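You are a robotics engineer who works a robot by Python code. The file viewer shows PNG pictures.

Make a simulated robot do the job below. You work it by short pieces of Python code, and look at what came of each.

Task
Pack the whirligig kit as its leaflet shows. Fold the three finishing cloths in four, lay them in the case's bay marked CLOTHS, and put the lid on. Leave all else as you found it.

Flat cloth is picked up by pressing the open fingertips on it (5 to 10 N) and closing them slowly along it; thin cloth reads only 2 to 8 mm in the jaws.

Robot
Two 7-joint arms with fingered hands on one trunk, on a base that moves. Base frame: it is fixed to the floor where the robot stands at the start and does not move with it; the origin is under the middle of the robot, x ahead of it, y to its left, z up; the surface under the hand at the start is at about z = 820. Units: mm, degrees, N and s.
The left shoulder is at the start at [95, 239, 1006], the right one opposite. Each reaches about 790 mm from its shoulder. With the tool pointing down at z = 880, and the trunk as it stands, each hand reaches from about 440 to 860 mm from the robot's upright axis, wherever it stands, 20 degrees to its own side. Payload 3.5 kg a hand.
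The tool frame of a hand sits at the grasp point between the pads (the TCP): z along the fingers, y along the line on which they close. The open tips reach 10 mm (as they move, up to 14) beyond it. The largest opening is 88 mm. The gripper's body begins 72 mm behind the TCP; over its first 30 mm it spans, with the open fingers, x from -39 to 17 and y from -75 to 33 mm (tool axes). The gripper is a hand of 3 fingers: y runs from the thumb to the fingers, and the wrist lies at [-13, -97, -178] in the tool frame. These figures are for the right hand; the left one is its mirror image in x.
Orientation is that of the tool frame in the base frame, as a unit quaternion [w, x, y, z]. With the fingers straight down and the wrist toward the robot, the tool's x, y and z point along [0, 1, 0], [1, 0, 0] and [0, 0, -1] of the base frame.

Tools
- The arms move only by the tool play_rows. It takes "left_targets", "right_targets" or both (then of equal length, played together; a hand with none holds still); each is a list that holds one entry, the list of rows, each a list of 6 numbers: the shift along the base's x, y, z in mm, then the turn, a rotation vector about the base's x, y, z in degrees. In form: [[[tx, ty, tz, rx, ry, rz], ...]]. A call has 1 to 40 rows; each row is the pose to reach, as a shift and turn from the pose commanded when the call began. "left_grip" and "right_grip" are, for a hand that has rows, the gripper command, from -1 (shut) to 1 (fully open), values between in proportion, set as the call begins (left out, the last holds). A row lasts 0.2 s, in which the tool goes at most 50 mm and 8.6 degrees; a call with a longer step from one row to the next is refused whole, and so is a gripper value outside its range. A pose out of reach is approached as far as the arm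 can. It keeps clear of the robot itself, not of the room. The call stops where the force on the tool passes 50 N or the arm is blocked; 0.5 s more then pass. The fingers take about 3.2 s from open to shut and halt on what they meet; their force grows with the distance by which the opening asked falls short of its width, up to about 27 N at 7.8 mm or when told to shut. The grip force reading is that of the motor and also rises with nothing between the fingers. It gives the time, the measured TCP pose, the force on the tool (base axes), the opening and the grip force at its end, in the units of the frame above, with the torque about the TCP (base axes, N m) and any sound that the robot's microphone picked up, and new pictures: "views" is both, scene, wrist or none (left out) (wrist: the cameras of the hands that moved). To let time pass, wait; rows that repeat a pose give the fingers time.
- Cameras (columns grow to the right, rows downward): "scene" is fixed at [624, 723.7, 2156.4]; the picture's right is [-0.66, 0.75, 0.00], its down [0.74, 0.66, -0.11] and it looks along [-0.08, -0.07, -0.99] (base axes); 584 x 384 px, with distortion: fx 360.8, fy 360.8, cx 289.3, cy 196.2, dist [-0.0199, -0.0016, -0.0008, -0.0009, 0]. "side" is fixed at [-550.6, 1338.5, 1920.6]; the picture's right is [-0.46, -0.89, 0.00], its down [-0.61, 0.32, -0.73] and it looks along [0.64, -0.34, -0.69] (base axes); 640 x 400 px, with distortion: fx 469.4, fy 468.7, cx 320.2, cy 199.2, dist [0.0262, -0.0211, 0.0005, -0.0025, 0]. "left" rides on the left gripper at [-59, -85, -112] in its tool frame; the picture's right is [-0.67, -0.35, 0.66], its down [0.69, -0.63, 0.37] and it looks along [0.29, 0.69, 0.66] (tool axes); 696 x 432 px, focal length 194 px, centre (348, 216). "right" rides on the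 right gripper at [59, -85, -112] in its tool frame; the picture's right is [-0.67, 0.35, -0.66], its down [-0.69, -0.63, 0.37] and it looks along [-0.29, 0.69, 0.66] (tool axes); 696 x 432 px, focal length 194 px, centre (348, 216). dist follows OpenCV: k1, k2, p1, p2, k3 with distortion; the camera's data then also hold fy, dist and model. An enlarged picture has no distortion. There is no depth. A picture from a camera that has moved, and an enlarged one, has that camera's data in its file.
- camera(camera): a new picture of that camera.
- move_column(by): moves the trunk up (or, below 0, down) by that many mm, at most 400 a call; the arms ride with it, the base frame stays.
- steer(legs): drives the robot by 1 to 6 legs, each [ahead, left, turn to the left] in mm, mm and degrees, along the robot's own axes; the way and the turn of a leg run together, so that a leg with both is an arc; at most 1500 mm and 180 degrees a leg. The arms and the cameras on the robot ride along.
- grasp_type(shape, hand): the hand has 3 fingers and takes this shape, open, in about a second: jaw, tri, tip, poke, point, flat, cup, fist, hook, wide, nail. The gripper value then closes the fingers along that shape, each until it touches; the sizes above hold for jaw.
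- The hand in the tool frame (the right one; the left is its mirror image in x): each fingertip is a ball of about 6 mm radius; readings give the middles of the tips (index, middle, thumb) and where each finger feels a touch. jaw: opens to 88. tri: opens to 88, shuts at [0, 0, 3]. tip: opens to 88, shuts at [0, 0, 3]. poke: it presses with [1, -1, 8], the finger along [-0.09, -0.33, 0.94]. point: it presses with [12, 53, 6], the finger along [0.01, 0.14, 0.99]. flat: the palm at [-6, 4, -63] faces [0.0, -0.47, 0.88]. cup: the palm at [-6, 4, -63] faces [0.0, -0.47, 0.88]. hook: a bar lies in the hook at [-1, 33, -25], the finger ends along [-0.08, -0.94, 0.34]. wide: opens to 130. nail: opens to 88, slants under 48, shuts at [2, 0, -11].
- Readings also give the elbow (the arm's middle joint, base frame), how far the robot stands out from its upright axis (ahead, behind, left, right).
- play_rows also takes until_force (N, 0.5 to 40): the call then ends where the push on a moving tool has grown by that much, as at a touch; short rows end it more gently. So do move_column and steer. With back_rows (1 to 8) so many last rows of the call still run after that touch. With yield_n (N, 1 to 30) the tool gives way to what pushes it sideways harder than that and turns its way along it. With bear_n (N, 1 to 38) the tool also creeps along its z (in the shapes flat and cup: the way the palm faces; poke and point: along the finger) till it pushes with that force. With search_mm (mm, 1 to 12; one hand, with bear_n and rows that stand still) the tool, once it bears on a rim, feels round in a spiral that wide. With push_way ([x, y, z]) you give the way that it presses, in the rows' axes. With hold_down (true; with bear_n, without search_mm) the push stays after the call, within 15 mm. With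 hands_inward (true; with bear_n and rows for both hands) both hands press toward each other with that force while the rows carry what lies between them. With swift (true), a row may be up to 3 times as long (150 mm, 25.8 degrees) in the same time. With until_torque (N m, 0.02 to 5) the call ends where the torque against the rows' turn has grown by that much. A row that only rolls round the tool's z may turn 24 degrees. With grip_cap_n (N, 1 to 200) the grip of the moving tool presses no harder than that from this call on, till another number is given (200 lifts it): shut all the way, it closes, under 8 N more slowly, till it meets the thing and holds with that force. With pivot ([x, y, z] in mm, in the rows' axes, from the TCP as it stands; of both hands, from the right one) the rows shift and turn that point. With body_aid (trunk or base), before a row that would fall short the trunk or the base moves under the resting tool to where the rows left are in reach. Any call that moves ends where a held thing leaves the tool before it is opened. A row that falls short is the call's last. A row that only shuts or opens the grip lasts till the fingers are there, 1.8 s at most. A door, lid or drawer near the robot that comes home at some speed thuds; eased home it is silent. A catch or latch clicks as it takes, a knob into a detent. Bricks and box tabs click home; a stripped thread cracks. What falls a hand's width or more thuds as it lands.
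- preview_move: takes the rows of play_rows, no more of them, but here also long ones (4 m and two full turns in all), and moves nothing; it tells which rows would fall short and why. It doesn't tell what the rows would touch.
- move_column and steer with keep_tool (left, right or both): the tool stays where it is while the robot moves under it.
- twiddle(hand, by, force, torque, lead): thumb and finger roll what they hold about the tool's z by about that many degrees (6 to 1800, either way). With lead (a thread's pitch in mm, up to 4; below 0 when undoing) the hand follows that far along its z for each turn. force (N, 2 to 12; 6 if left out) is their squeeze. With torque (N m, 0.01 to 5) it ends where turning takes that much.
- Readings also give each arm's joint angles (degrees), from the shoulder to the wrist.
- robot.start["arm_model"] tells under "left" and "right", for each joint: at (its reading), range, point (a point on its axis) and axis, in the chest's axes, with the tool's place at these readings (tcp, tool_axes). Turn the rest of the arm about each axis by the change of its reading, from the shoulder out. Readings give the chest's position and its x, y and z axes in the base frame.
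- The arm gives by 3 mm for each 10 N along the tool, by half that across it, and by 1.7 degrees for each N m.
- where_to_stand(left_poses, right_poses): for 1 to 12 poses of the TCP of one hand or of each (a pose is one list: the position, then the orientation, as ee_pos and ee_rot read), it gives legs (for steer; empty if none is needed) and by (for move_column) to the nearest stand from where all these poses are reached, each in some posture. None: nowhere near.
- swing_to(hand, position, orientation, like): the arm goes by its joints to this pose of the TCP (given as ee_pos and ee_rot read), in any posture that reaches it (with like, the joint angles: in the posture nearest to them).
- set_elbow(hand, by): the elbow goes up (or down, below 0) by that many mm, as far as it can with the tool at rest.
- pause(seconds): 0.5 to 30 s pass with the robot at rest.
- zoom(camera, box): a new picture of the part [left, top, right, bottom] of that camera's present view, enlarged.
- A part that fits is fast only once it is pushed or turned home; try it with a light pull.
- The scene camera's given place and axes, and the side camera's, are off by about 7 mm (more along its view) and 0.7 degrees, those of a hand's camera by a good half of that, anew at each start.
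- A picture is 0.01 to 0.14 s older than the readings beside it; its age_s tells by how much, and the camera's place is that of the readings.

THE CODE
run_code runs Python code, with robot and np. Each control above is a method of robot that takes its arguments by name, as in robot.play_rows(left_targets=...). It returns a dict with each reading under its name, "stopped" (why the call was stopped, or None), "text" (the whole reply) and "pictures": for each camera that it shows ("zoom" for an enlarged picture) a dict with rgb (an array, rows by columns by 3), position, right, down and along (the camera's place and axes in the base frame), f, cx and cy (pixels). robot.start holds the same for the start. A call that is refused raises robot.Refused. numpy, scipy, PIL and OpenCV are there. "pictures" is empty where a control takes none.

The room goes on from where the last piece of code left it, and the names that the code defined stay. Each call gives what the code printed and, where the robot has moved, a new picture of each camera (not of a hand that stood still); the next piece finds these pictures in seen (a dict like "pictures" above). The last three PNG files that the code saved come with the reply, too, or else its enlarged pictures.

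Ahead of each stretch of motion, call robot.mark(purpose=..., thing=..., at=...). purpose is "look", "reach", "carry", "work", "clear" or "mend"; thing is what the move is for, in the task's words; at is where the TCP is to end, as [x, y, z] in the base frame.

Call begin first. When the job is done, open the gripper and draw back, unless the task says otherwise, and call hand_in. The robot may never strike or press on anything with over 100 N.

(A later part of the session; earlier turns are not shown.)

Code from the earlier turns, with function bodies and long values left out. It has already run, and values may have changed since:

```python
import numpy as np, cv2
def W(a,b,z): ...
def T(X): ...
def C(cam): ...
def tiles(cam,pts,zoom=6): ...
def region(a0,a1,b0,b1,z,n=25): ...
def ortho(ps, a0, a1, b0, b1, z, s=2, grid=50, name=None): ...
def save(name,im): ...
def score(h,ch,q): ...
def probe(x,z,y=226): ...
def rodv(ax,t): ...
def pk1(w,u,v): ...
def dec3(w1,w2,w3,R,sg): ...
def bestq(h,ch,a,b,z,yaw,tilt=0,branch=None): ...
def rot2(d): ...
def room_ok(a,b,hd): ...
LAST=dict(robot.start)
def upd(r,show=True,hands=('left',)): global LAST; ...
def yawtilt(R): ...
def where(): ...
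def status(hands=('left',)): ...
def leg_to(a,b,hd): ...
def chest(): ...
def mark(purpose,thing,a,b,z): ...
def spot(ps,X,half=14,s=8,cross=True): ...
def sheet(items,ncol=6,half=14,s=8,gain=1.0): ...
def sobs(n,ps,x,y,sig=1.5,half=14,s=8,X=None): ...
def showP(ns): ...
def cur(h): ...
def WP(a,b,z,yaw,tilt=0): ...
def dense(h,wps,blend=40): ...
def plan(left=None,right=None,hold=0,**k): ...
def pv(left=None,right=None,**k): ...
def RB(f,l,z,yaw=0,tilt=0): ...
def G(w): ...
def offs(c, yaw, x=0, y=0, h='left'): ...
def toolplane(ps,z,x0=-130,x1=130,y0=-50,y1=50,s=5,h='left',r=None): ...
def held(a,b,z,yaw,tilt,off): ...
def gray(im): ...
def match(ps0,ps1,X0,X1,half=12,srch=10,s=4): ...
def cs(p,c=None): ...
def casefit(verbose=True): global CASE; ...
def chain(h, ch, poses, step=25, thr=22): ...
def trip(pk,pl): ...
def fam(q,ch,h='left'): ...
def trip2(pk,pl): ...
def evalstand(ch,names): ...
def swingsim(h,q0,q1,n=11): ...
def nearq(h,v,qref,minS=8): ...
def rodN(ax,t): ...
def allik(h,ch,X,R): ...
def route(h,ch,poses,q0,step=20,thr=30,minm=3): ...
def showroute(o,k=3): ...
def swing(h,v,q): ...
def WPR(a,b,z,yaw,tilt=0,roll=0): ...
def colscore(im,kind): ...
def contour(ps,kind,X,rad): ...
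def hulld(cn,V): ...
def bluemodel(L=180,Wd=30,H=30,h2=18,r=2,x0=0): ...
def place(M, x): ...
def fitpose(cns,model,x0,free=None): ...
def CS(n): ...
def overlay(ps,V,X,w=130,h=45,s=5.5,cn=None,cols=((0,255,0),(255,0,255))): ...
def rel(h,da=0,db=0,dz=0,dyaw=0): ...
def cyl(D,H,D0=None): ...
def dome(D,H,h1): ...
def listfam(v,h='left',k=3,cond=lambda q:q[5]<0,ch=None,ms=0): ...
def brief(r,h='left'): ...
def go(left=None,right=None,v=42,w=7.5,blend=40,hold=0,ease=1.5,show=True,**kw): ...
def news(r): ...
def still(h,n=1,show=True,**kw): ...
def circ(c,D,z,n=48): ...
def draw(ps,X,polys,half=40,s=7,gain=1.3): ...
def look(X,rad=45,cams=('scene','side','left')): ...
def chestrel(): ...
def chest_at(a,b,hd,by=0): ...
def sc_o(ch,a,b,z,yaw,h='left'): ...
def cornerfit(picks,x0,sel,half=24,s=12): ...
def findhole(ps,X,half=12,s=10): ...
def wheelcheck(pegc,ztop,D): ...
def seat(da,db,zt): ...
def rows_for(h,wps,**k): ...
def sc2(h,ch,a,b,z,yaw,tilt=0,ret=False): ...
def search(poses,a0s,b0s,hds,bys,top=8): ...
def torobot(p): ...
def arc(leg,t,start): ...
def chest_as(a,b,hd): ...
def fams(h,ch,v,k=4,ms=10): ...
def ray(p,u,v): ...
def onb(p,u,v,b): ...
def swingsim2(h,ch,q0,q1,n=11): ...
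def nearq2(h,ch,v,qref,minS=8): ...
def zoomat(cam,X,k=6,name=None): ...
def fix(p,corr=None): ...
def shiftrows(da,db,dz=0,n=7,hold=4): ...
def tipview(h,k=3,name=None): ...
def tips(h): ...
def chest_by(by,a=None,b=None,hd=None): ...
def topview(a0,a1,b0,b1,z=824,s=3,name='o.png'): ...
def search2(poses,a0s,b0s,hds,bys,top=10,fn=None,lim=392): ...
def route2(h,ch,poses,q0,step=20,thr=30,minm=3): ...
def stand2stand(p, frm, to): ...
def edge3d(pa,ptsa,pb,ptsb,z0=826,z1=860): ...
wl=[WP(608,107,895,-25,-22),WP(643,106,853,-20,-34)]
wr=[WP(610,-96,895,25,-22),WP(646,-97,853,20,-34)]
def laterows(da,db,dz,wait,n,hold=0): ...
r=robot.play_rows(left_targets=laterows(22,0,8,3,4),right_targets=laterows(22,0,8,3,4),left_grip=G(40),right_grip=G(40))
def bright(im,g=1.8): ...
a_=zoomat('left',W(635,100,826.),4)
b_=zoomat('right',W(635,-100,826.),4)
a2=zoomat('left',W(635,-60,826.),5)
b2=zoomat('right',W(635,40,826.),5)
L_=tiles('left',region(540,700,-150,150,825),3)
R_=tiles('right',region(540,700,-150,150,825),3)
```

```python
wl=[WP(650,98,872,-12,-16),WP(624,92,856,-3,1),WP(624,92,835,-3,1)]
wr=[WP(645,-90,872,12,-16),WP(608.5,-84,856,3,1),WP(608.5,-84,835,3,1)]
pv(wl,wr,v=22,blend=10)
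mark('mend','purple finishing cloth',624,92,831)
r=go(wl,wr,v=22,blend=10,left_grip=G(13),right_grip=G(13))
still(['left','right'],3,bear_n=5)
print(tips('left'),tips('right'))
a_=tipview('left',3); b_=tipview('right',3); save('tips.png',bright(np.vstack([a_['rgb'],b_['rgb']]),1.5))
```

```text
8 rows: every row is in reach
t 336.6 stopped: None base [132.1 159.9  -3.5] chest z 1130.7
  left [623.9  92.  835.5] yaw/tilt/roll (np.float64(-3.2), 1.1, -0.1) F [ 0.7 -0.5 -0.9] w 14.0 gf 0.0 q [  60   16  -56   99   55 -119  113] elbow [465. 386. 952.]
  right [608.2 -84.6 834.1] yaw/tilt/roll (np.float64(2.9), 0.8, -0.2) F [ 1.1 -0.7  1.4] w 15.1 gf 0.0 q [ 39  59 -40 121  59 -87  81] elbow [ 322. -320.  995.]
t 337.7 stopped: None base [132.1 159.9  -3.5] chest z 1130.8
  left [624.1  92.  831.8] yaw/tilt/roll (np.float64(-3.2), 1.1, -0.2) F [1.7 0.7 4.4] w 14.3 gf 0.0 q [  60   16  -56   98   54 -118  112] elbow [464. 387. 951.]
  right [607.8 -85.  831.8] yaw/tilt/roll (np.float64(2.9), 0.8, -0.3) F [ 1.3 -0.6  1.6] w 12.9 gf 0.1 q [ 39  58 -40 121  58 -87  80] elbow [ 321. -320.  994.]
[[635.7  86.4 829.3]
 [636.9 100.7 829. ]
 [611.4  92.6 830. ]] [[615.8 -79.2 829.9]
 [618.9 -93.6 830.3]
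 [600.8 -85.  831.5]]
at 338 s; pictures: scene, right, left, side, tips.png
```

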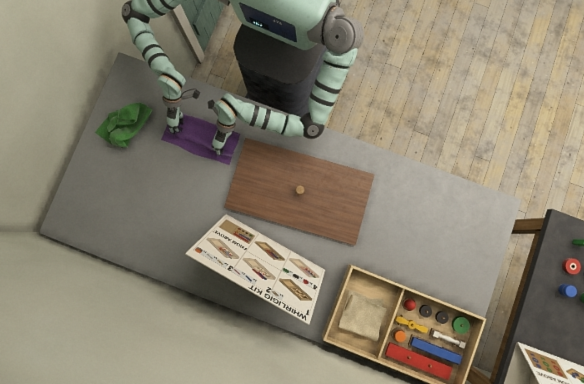

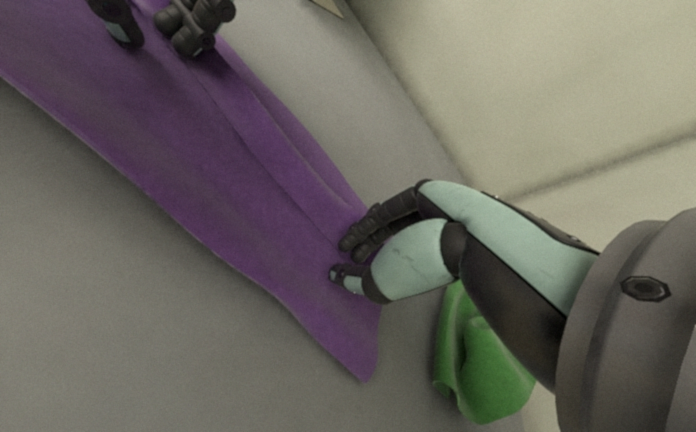

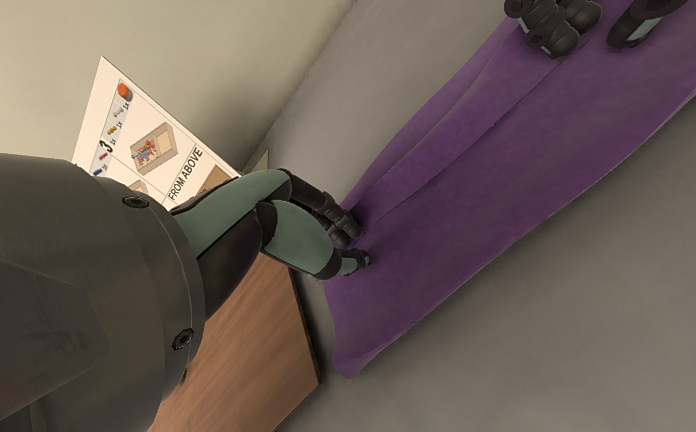

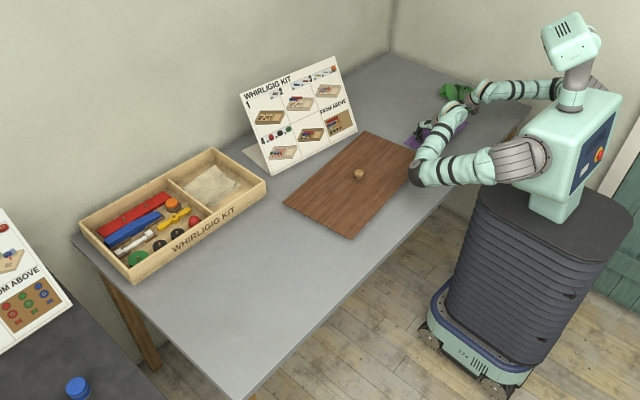

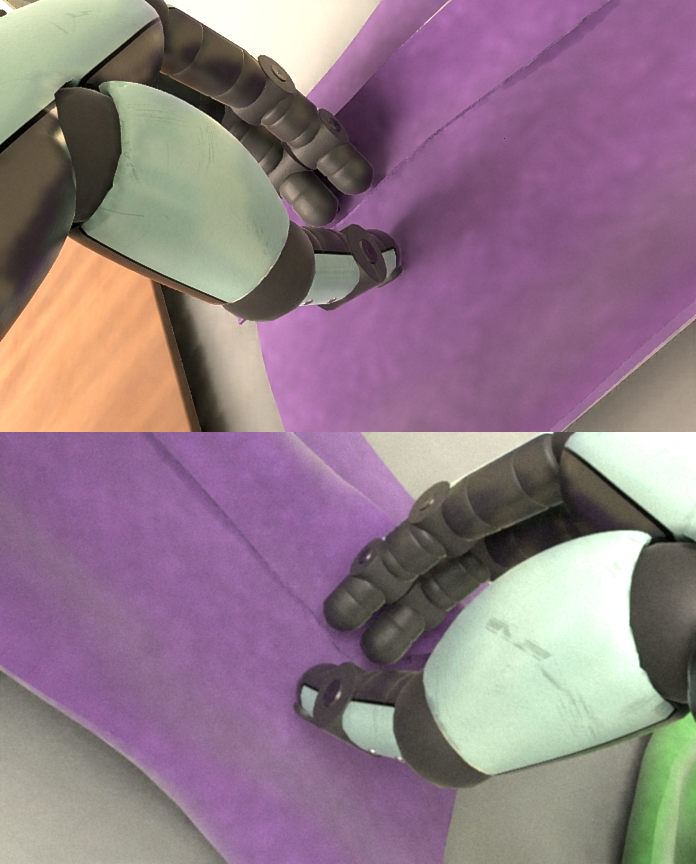

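```python
mark('mend','purple finishing cloth',654,90,831)
r=robot.play_rows(left_targets=shiftrows(31,-1.5,0,n=11,hold=4),right_targets=shiftrows(38,2,0,n=14,hold=1),left_grip=G(76),right_grip=1,bear_n=6); upd(r,True,['left','right']); news(r)
print(tips('left'),tips('right'))
a_=tipview('left',1.5); b_=tipview('right',1.5); save('tips.png',bright(np.vstack([a_['rgb'],b_['rgb']]),1.5))
save('o.png',bright(topview(520,740,-200,190,823,2.5),1.6))
```

```text
t 341.4 stopped: None base [132.1 159.9  -3.5] chest z 1130.9
  left [653.6  90.7 830.3] yaw/tilt/roll (np.float64(-3.3), 0.5, -0.2) F [-1.4  0.1  6.7] w 76.2 gf 0.1 q [  63   16  -56   91   54 -110  106] elbow [473. 382. 964.]
  right [645.8 -82.4 829.2] yaw/tilt/roll (np.float64(2.9), 0.8, -0.3) F [-4.1 -2.   6.8] w 78.7 gf 0.0 q [ 44  54 -41 112  59 -85  75] elbow [ 345. -303.  990.]
  >> {'right_touch': [None, [-7.8, 53.3, 10.4], None]}
[[697.2  83.9 827.1]
 [698.7  97.1 827.7]
 [610.2  93.  826.7]] [[695.9 -73.7 828.1]
 [696.1 -88.8 827.4]
 [599.  -83.9 826.6]]
at 344 s; pictures: scene, right, left, side, tips.png, o.png
```

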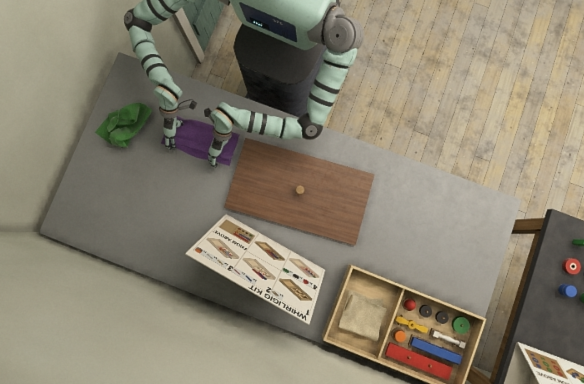

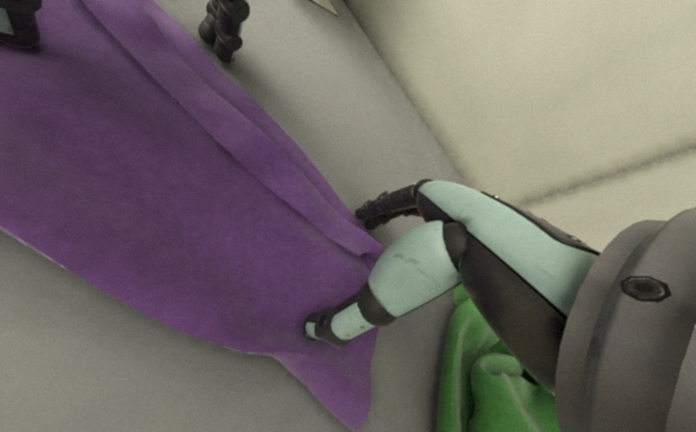

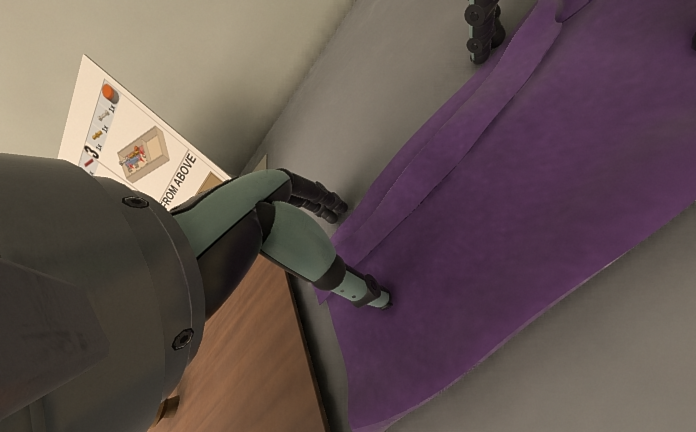

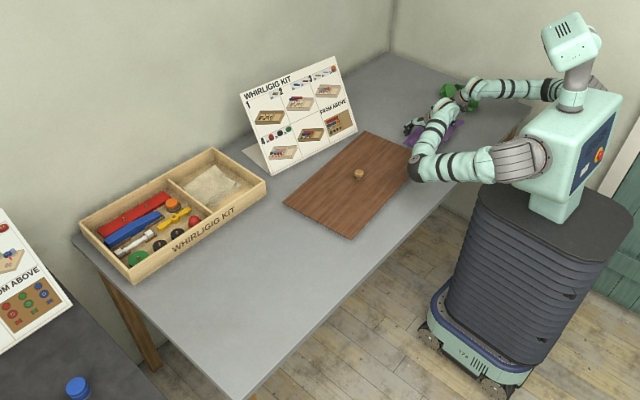

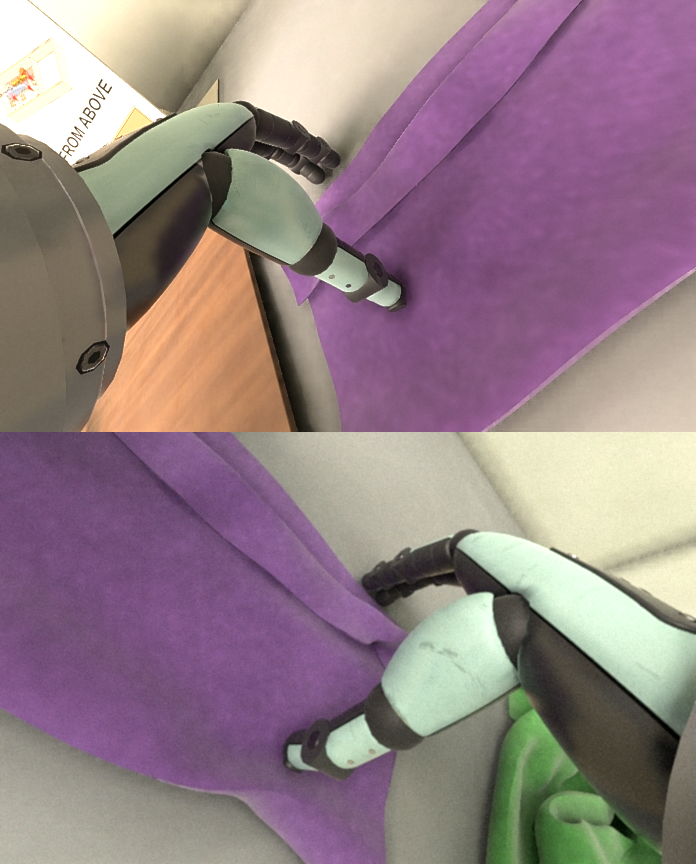

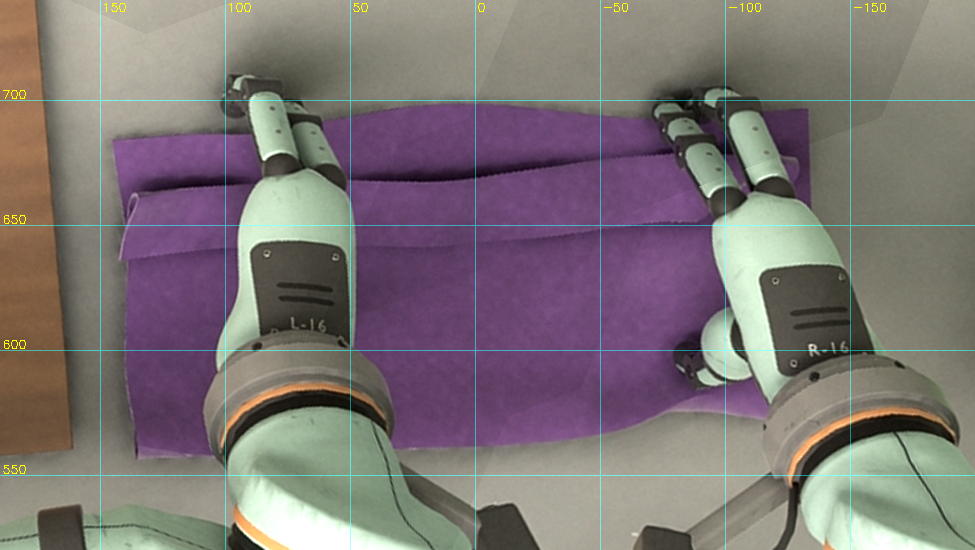

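```python
L_=tiles('left',region(620,700,-150,150,825),3); R_=tiles('right',region(620,700,-150,150,825),3); S_=tiles('scene',region(620,700,-150,150,825),6)
ims=[ortho(p_,610,710,-160,160,822.5,s=3,grid=10 if 0 else 50) for p_ in (L_,R_,S_)]
save('t3.png',bright(np.vstack(ims),1.9))
a_=zoomat('left',W(650,0,826.),5); b_=zoomat('right',W(650,0,826.),5); save('t1.png',bright(np.vstack([a_['rgb'],b_['rgb']]),2))
a2=zoomat('left',W(660,-105,826.),6); b2=zoomat('right',W(650,115,826.),6); save('t2.png',bright(np.vstack([a2['rgb'],b2['rgb']]),2))
print(T(fix(C('left'))['position']),T(fix(C('right'))['position']))
```

```text
[559.4  39.1 941.6] [563.2 -26.1 933. ]
at 355 s; pictures: t3.png, t1.png, t2.png
```

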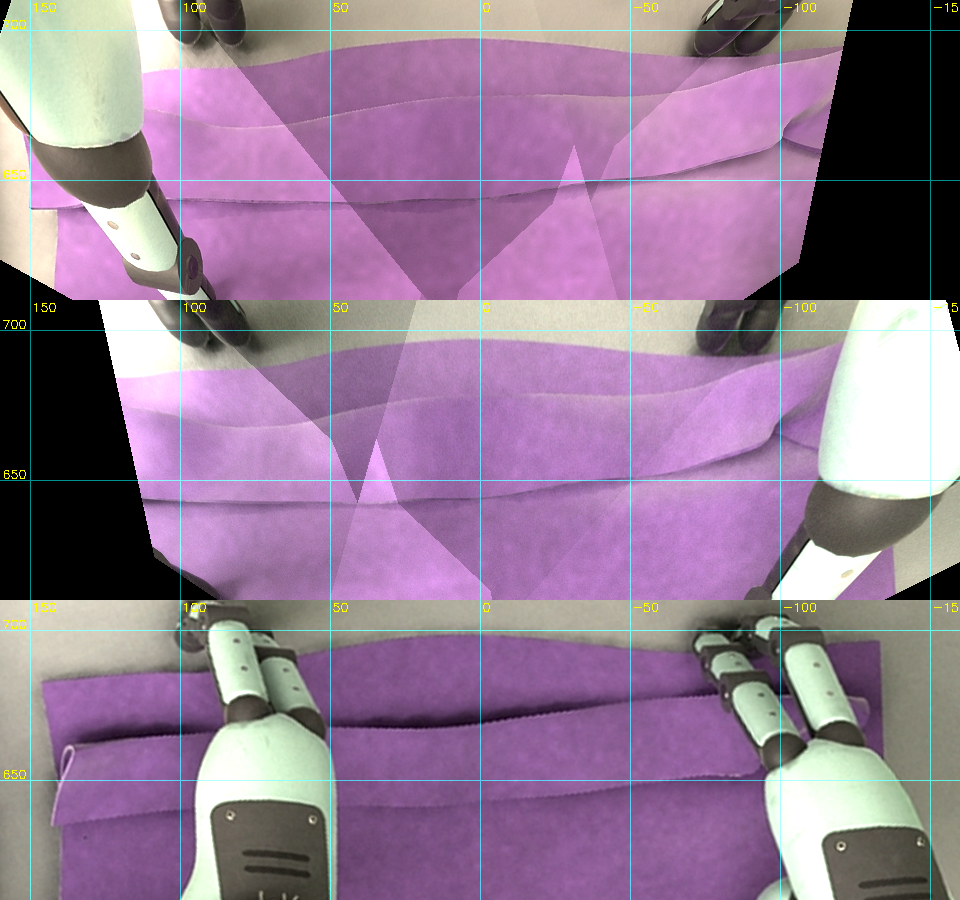

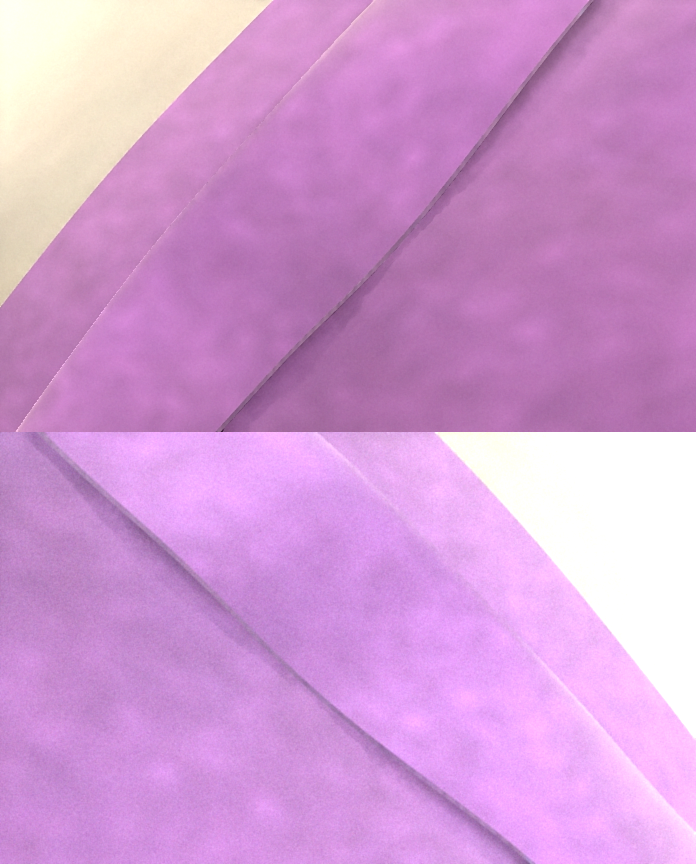

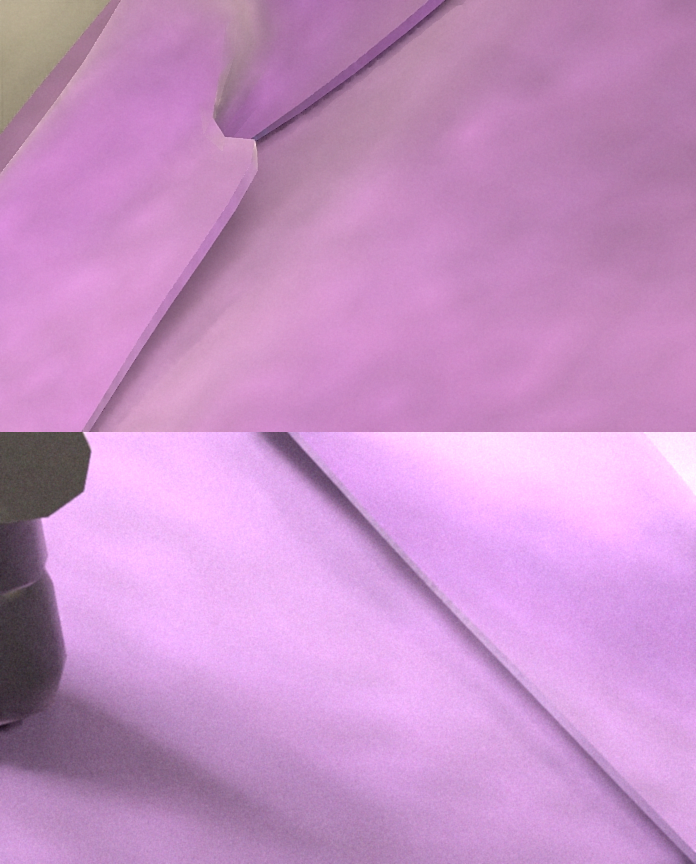

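```python
print(status(['left','right']))
TL=np.array(LAST['left_fingertips'][2]); TR=np.array(LAST['right_fingertips'][2]); print(TL,TR)
wl=[held(612,97,829.6,-3,6,TL),held(632,108,829,-3,7,TL),held(668,108,831.5,-3,7,TL),held(700,108,830.5,-3,7,TL),held(712,108,845,-3,7,TL)]
wr=[held(604,-85,829.6,3,6,TR),held(640,-88,829.2,3,7,TR),held(678,-88,832,3,7,TR),held(712,-88,830.5,3,7,TR),held(724,-88,845,3,7,TR)]
pv(wl,wr,v=11,blend=4)
mark('mend','purple finishing cloth',755,106,856)
r=go(wl,wr,v=11,blend=4)
a_=tipview('left',1.0); b_=tipview('right',1.0); save('tips.png',bright(np.vstack([a_['rgb'],b_['rgb']]),1.5))
save('o.png',bright(topview(520,740,-200,190,823,2.5),1.6))
```

```text
t 341.4 stopped: None base [132.1 159.9  -3.5] chest z 1130.9
  left [653.6  90.7 830.3] yaw/tilt/roll (np.float64(-3.3), 0.5, -0.2) F [-1.4  0.1  6.7] w 76.2 gf 0.1 q [  63   16  -56   91   54 -110  106] elbow [473. 382. 964.]
  right [645.8 -82.4 829.2] yaw/tilt/roll (np.float64(2.9), 0.8, -0.3) F [-4.1 -2.   6.8] w 78.7 gf 0.0 q [ 44  54 -41 112  59 -85  75] elbow [ 345. -303.  990.]
None
[ -0.2 -43.5   3.3] [  0.9 -46.9   2. ]
14 rows: every row is in reach
t 360.5 stopped: None base [132.1 159.9  -3.5] chest z 1131.4
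  left [756.6 106.1 851.4] yaw/tilt/roll (np.float64(-2.7), 7.4, -0.0) F [ 1.2 -1.6 -1.3] w 77.3 gf 0.0 q [ 71  18 -56  75  46 -90  94] elbow [ 496.  378. 1005.]
  right [770.6 -86.6 849.3] yaw/tilt/roll (np.float64(2.9), 7.0, -0.1) F [-1.1  0.5 -0.6] w 80.1 gf 0.1 q [ 56  45 -41  85  55 -70  59] elbow [ 405. -254. 1000.]
at 363 s; pictures: scene, right, left, side, tips.png, o.png
```

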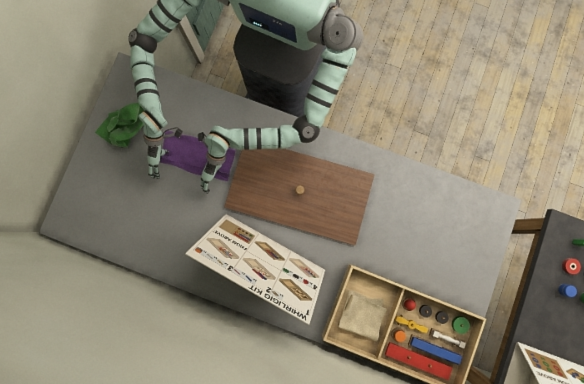

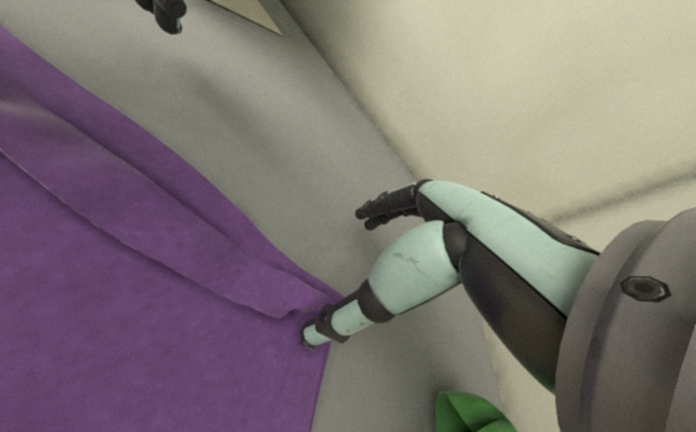

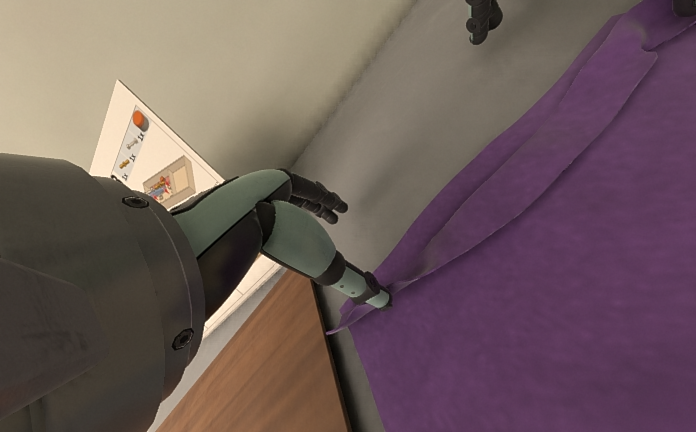

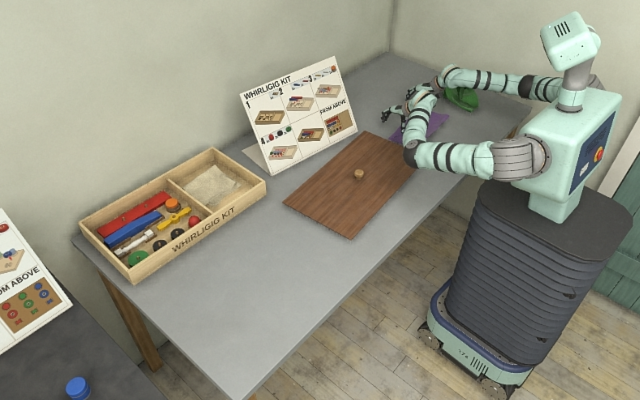

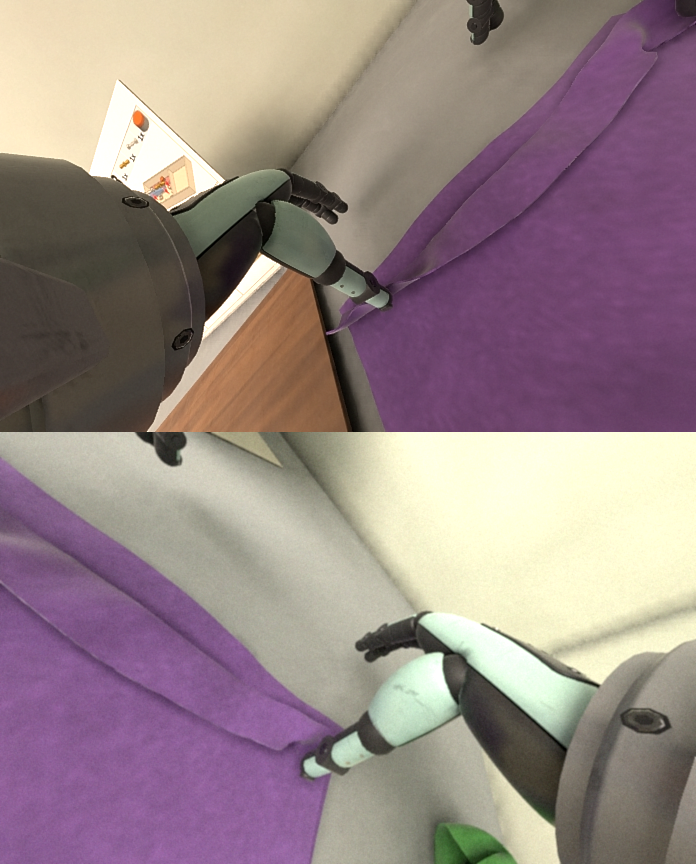

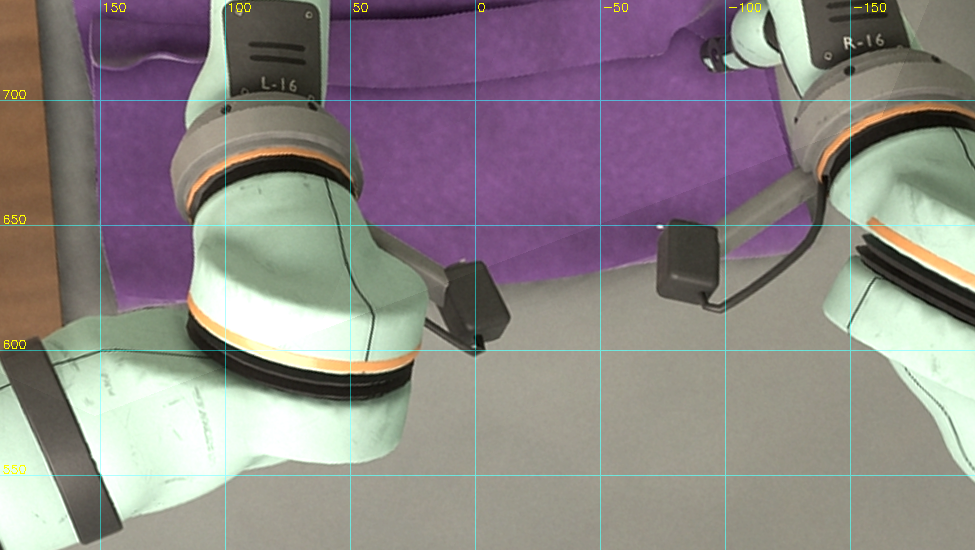

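```python
L_=tiles('left',region(680,770,-130,165,825),2.5); R_=tiles('right',region(680,770,-130,165,825),2.5); S_=tiles('scene',region(680,780,-140,165,825),6)
ims=[ortho(p_,680,790,-150,170,822.5,s=3,grid=50) for p_ in (L_,R_,S_)]
save('t3.png',bright(np.vstack(ims),1.9))
print(T(fix(C('left'))['position']),T(fix(C('right'))['position']),tips('left'),tips('right'))
a2=zoomat('left',W(735,-85,826.),5); b2=zoomat('right',W(720,115,830.),5); save('t2.png',bright(np.vstack([a2['rgb'],b2['rgb']]),1.8))
save('t1.png',bright(zoomat('side',W(700,60,826.),6)['rgb'],1.4))
```

```text
[649.5  54.1 950.5] [677.  -31.4 944.2] [[800.4  99.7 853.5]
 [801.7 113.  854.3]
 [712.6 107.5 842. ]] [[820.4 -77.9 853.8]
 [820.8 -93.  852.9]
 [719.9 -89.1 842.1]]
at 373 s; pictures: t3.png, t2.png, t1.png
```

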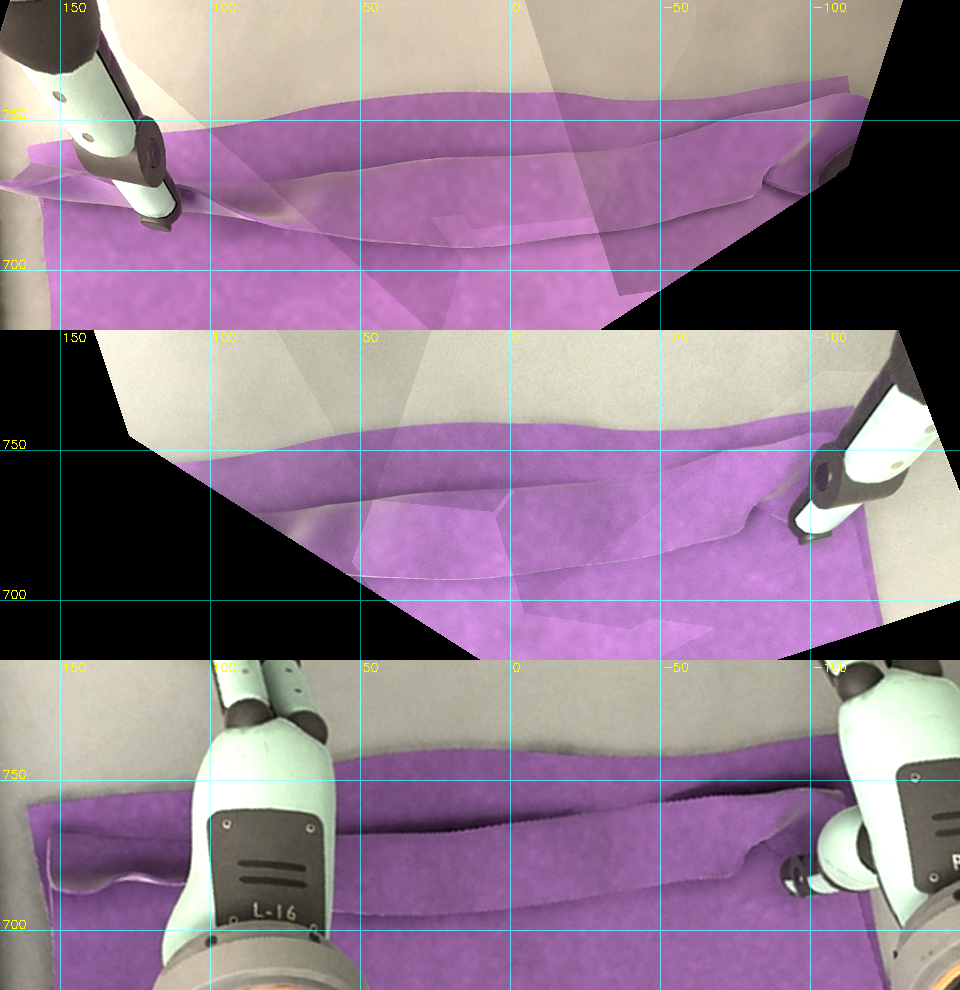

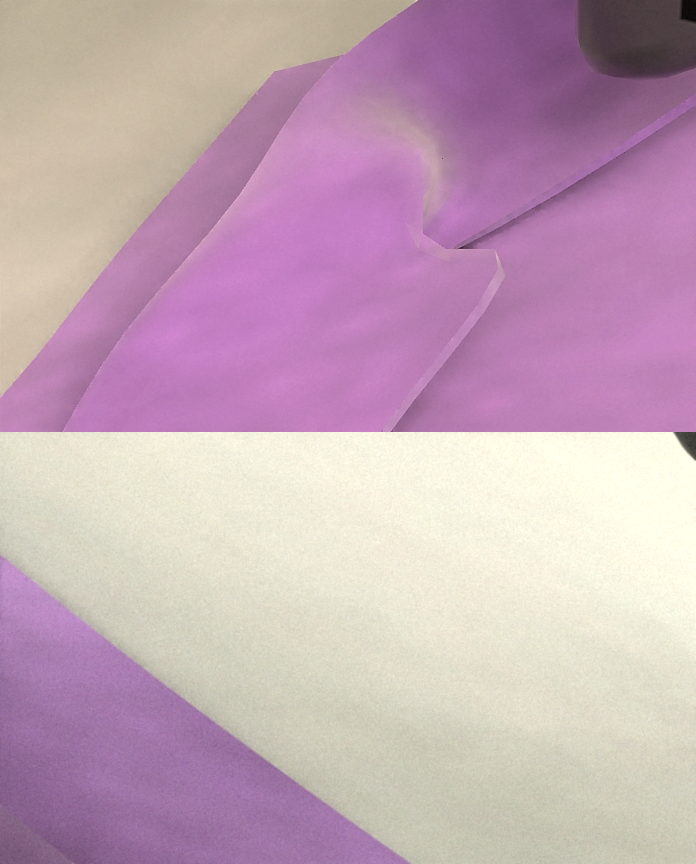

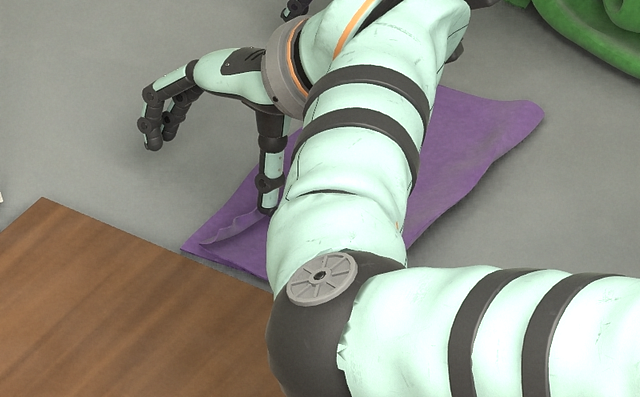

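```python
wl=[WP(730,103,856,-4,5),WP(675,95,854,-5,2)]
wr=[WP(745,-80,856,4,5),WP(690,-66,854,5,2)]
pv(wl,wr,v=10,blend=10)
mark('mend','purple finishing cloth',675,95,831)
r=go(wl,wr,v=10,blend=10,left_grip=G(22),right_grip=G(22))
print(tips('left'),tips('right'))
L_=tiles('left',region(680,770,-130,165,825),2); R_=tiles('right',region(680,770,-130,165,825),2); S_=tiles('scene',region(680,780,-140,165,825),6)
ims=[ortho(p_,680,790,-150,170,822.5,s=3,grid=50) for p_ in (L_,R_,S_)]
save('t3.png',bright(np.vstack(ims),1.9))
```

```text
10 rows: every row is in reach
t 377.9 stopped: None base [132.1 159.9  -3.5] chest z 1130.4
  left [674.4  94.6 853.2] yaw/tilt/roll (np.float64(-4.8), 2.1, 0.4) F [-0.4 -0.9 -0.3] w 22.4 gf 0.1 q [  66   18  -55   91   55 -109  104] elbow [485. 386. 981.]
  right [690.3 -66.4 853.9] yaw/tilt/roll (np.float64(5.3), 2.0, 0.2) F [-0.  -0.6  1.9] w 22.4 gf 0.1 q [ 51  51 -41 104  62 -84  70] elbow [ 377. -282.  998.]
[[691.4  88.2 851.1]
 [692.1 102.7 851.2]
 [657.3  96.2 850.7]] [[706.2 -60.1 851.2]
 [708.4 -73.8 851.4]
 [673.  -68.3 851.7]]
at 378 s; pictures: scene, right, left, side, t3.png
```

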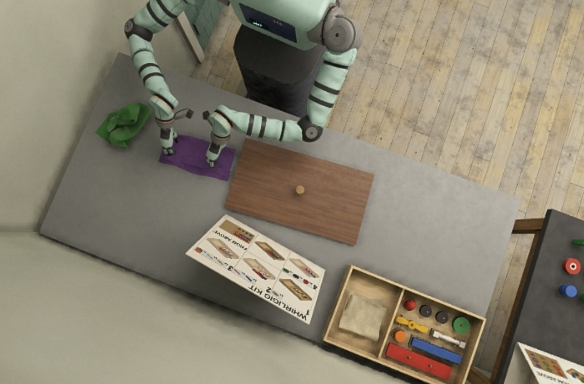

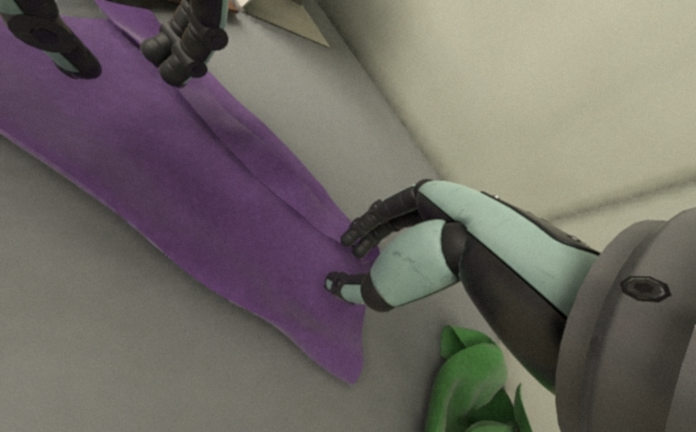

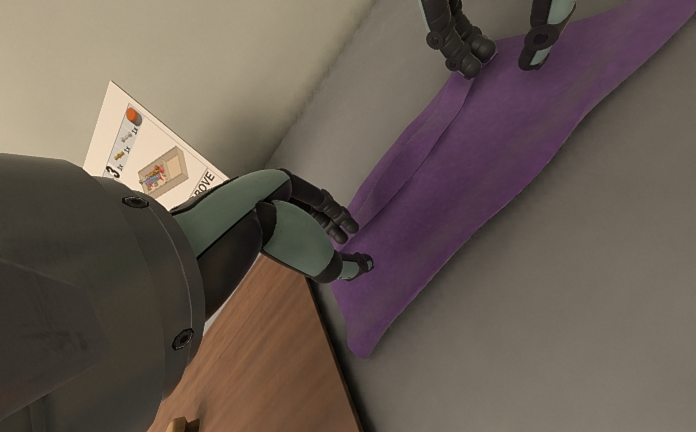

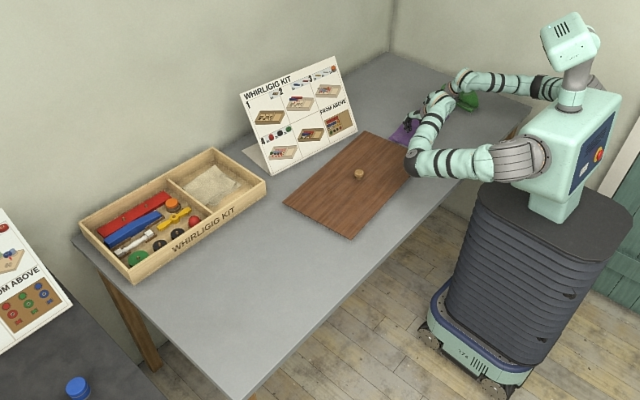

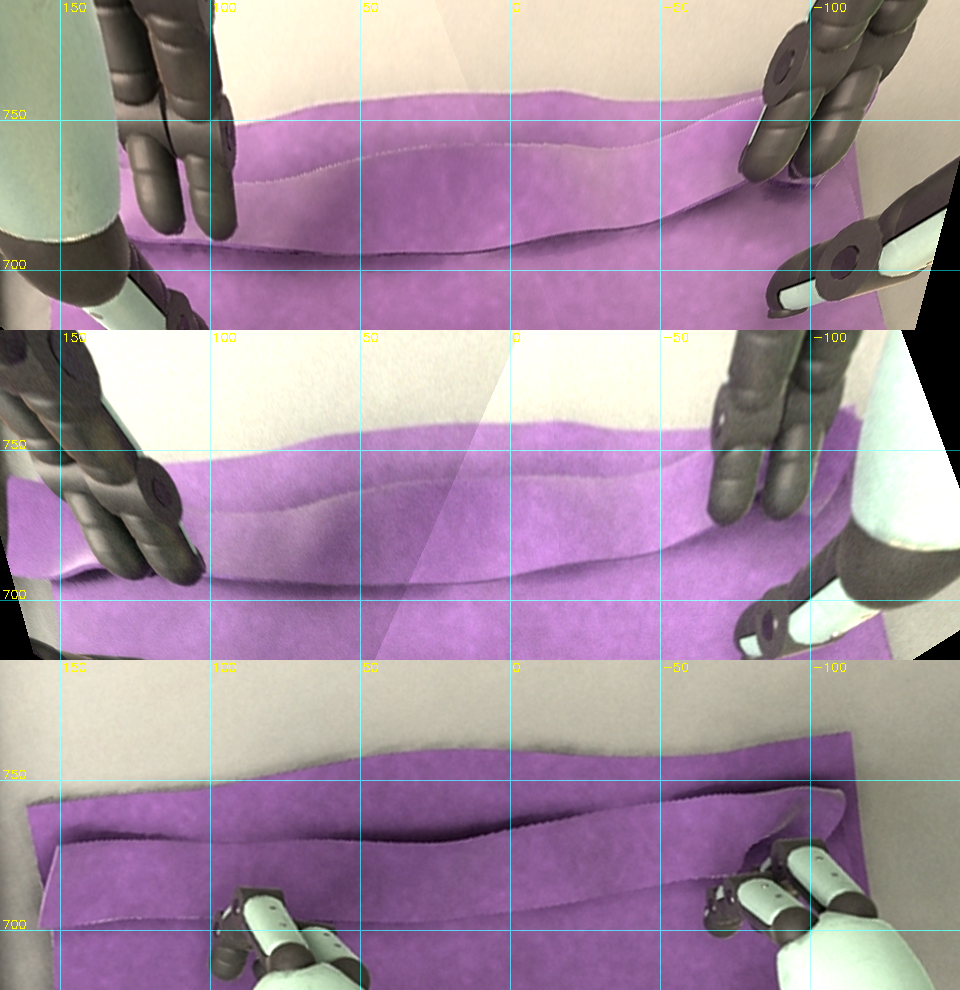

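```python
r=go([WP(674.5,94.6,834.5,-5,2)],[WP(690,-66.4,834.5,5,2)],v=12)
still(['left','right'],3,bear_n=6); print(tips('left'),tips('right'))
mark('mend','purple finishing cloth',648,90,830)
r=robot.play_rows(left_targets=shiftrows(-27,-7,0,n=12,hold=2),right_targets=shiftrows(-31,-2,0,n=12,hold=2),left_grip=1,right_grip=1,bear_n=6); upd(r,True,['left','right']); news(r)
print(tips('left'),tips('right'))
a_=tipview('left',1.3); b_=tipview('right',1.3); save('tips.png',bright(np.vstack([a_['rgb'],b_['rgb']]),1.5))
save('o.png',bright(topview(520,770,-170,190,823,2.5),1.6))
```

```text
t 379.0 stopped: None base [132.1 159.9  -3.5] chest z 1130.4
  left [674.5  94.6 834.9] yaw/tilt/roll (np.float64(-4.8), 2.1, 0.0) F [ 0.7 -0.7 -1.3] w 22.4 gf 0.0 q [  65   18  -56   90   52 -105  103] elbow [481. 388. 974.]
  right [689.5 -66.4 835. ] yaw/tilt/roll (np.float64(4.7), 1.9, 0.2) F [-0.6  0.9  0.1] w 22.4 gf 0.1 q [ 50  50 -43 103  59 -81  70] elbow [ 374. -281.  992.]
t 380.1 stopped: None base [132.1 159.9  -3.5] chest z 1130.7
  left [674.2  95.2 831.4] yaw/tilt/roll (np.float64(-4.8), 2.1, -0.1) F [ 2.3 -0.9  8.6] w 23.2 gf 0.0 q [  64   18  -56   89   52 -104  102] elbow [480. 388. 973.]
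  right [689.6 -65.7 831.5] yaw/tilt/roll (np.float64(4.7), 1.9, 0.2) F [-1.2  0.6  5.9] w 22.7 gf 0.1 q [ 49  49 -43 102  58 -80  69] elbow [ 374. -279.  990.]
[[691.2  88.8 829.4]
 [691.9 103.3 829.3]
 [657.1  96.8 828.9]] [[705.6 -59.6 828.8]
 [707.6 -73.3 828.9]
 [673.1 -67.4 828.9]]
t 383.4 stopped: None base [132.1 159.8  -3.5] chest z 1130.5
  left [648.3  88.2 829.2] yaw/tilt/roll (np.float64(-4.9), 2.6, -0.0) F [ 0.9 -2.1  4.5] w 75.9 gf 0.1 q [  62   16  -57   94   51 -110  106] elbow [471. 385. 960.]
  right [658.8 -68.  830. ] yaw/tilt/roll (np.float64(4.7), 1.9, 0.2) F [0.8 0.7 6.4] w 85.4 gf 0.0 q [ 46  52 -42 110  58 -83  73] elbow [ 355. -294.  988.]
  >> {'left_touch': [None, None, [0.0, -52.0, 6.5]]}
[[696.9  79.4 829.5]
 [697.   92.7 828.1]
 [599.6  89.5 825.7]] [[706.8 -59.9 829.7]
 [709.6 -72.4 828.4]
 [607.7 -71.6 827.5]]
at 386 s; pictures: scene, right, left, side, tips.png, o.png
```

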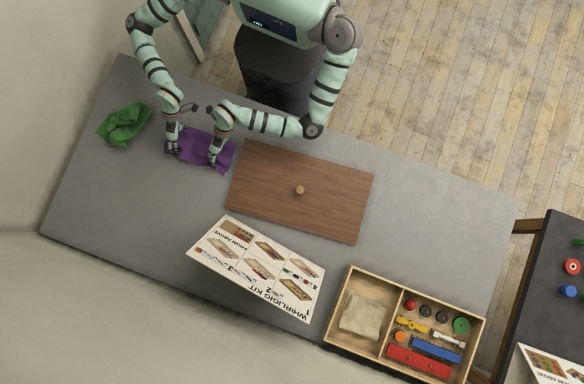

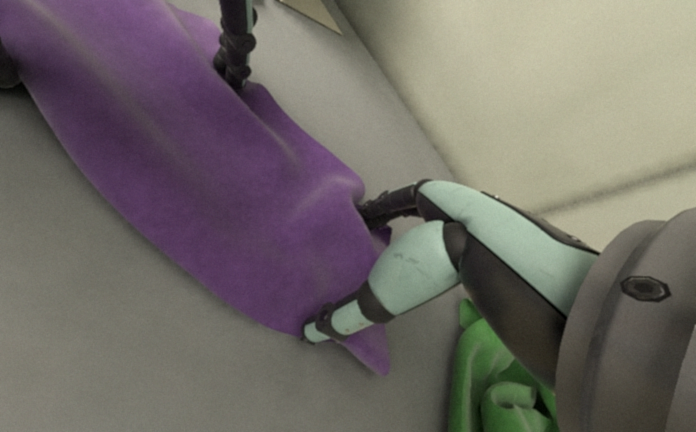

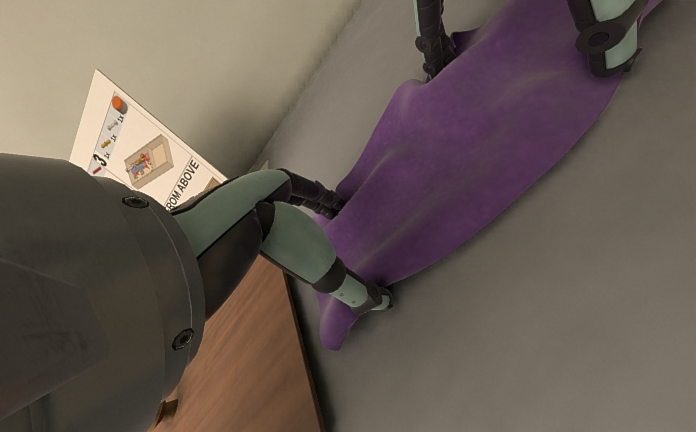

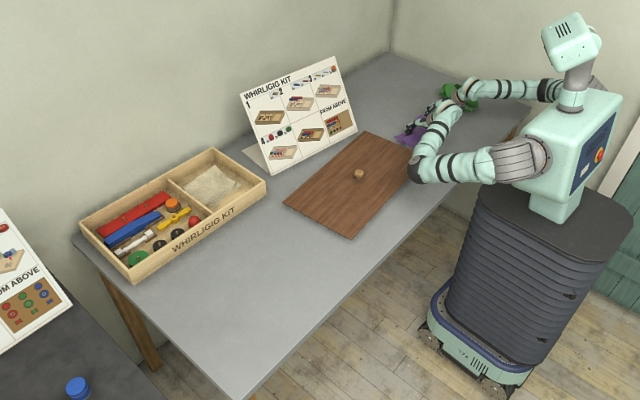

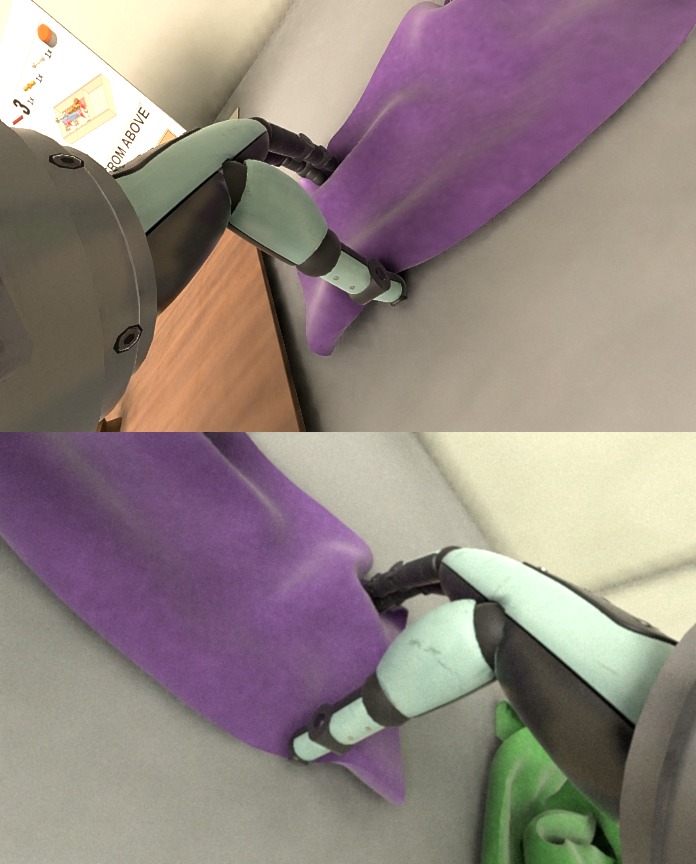

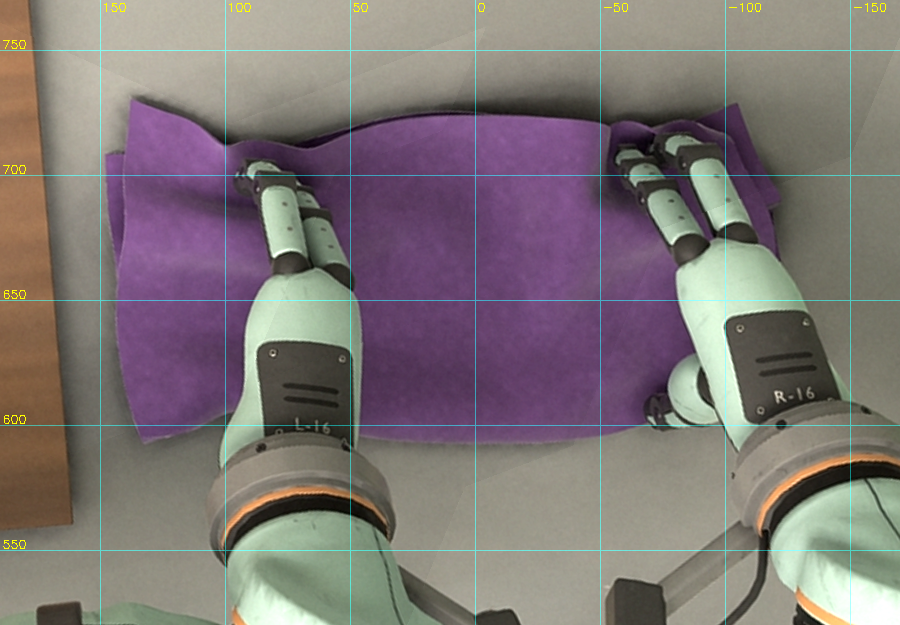

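```python
wl=[WP(648,88,858,-5,2),WP(630,110,890,-35,0),WP(605,150,900,-70,0)]
wr=[WP(659,-68,858,5,2),WP(675,-95,890,40,0),WP(690,-130,900,75,0)]
pv(wl,wr,v=26,blend=15)
mark('reach','purple finishing cloth',605,150,900)
r=go(wl,wr,v=26,blend=15,left_grip=G(60),right_grip=G(60))
save('o.png',bright(topview(540,770,-170,190,823,2.8),1.6))
a_=zoomat('left',W(660,10,826.),2.5); b_=zoomat('right',W(660,10,826.),2.5); save('tips.png',bright(np.vstack([a_['rgb'],b_['rgb']]),1.5))
```

```text
12 rows: every row is in reach
t 391.4 stopped: None base [132.1 159.9  -3.5] chest z 1130.4
  left [604.7 149.7 897.3] yaw/tilt/roll (np.float64(-70.2), -0.3, -0.4) F [ 0.1 -1.  -0.9] w 63.8 gf 0.1 q [ 61  39 -45 108  90 -84  26] elbow [ 472.  499. 1001.]
  right [ 690.2 -130.1  897.6] yaw/tilt/roll (np.float64(75.1), 0.2, -0.4) F [0.6 0.3 1.3] w 61.3 gf 0.1 q [ 59  55 -35  74 127 -92 -30] elbow [ 394. -292. 1046.]
at 391 s; pictures: scene, right, left, side, o.png, tips.png
```

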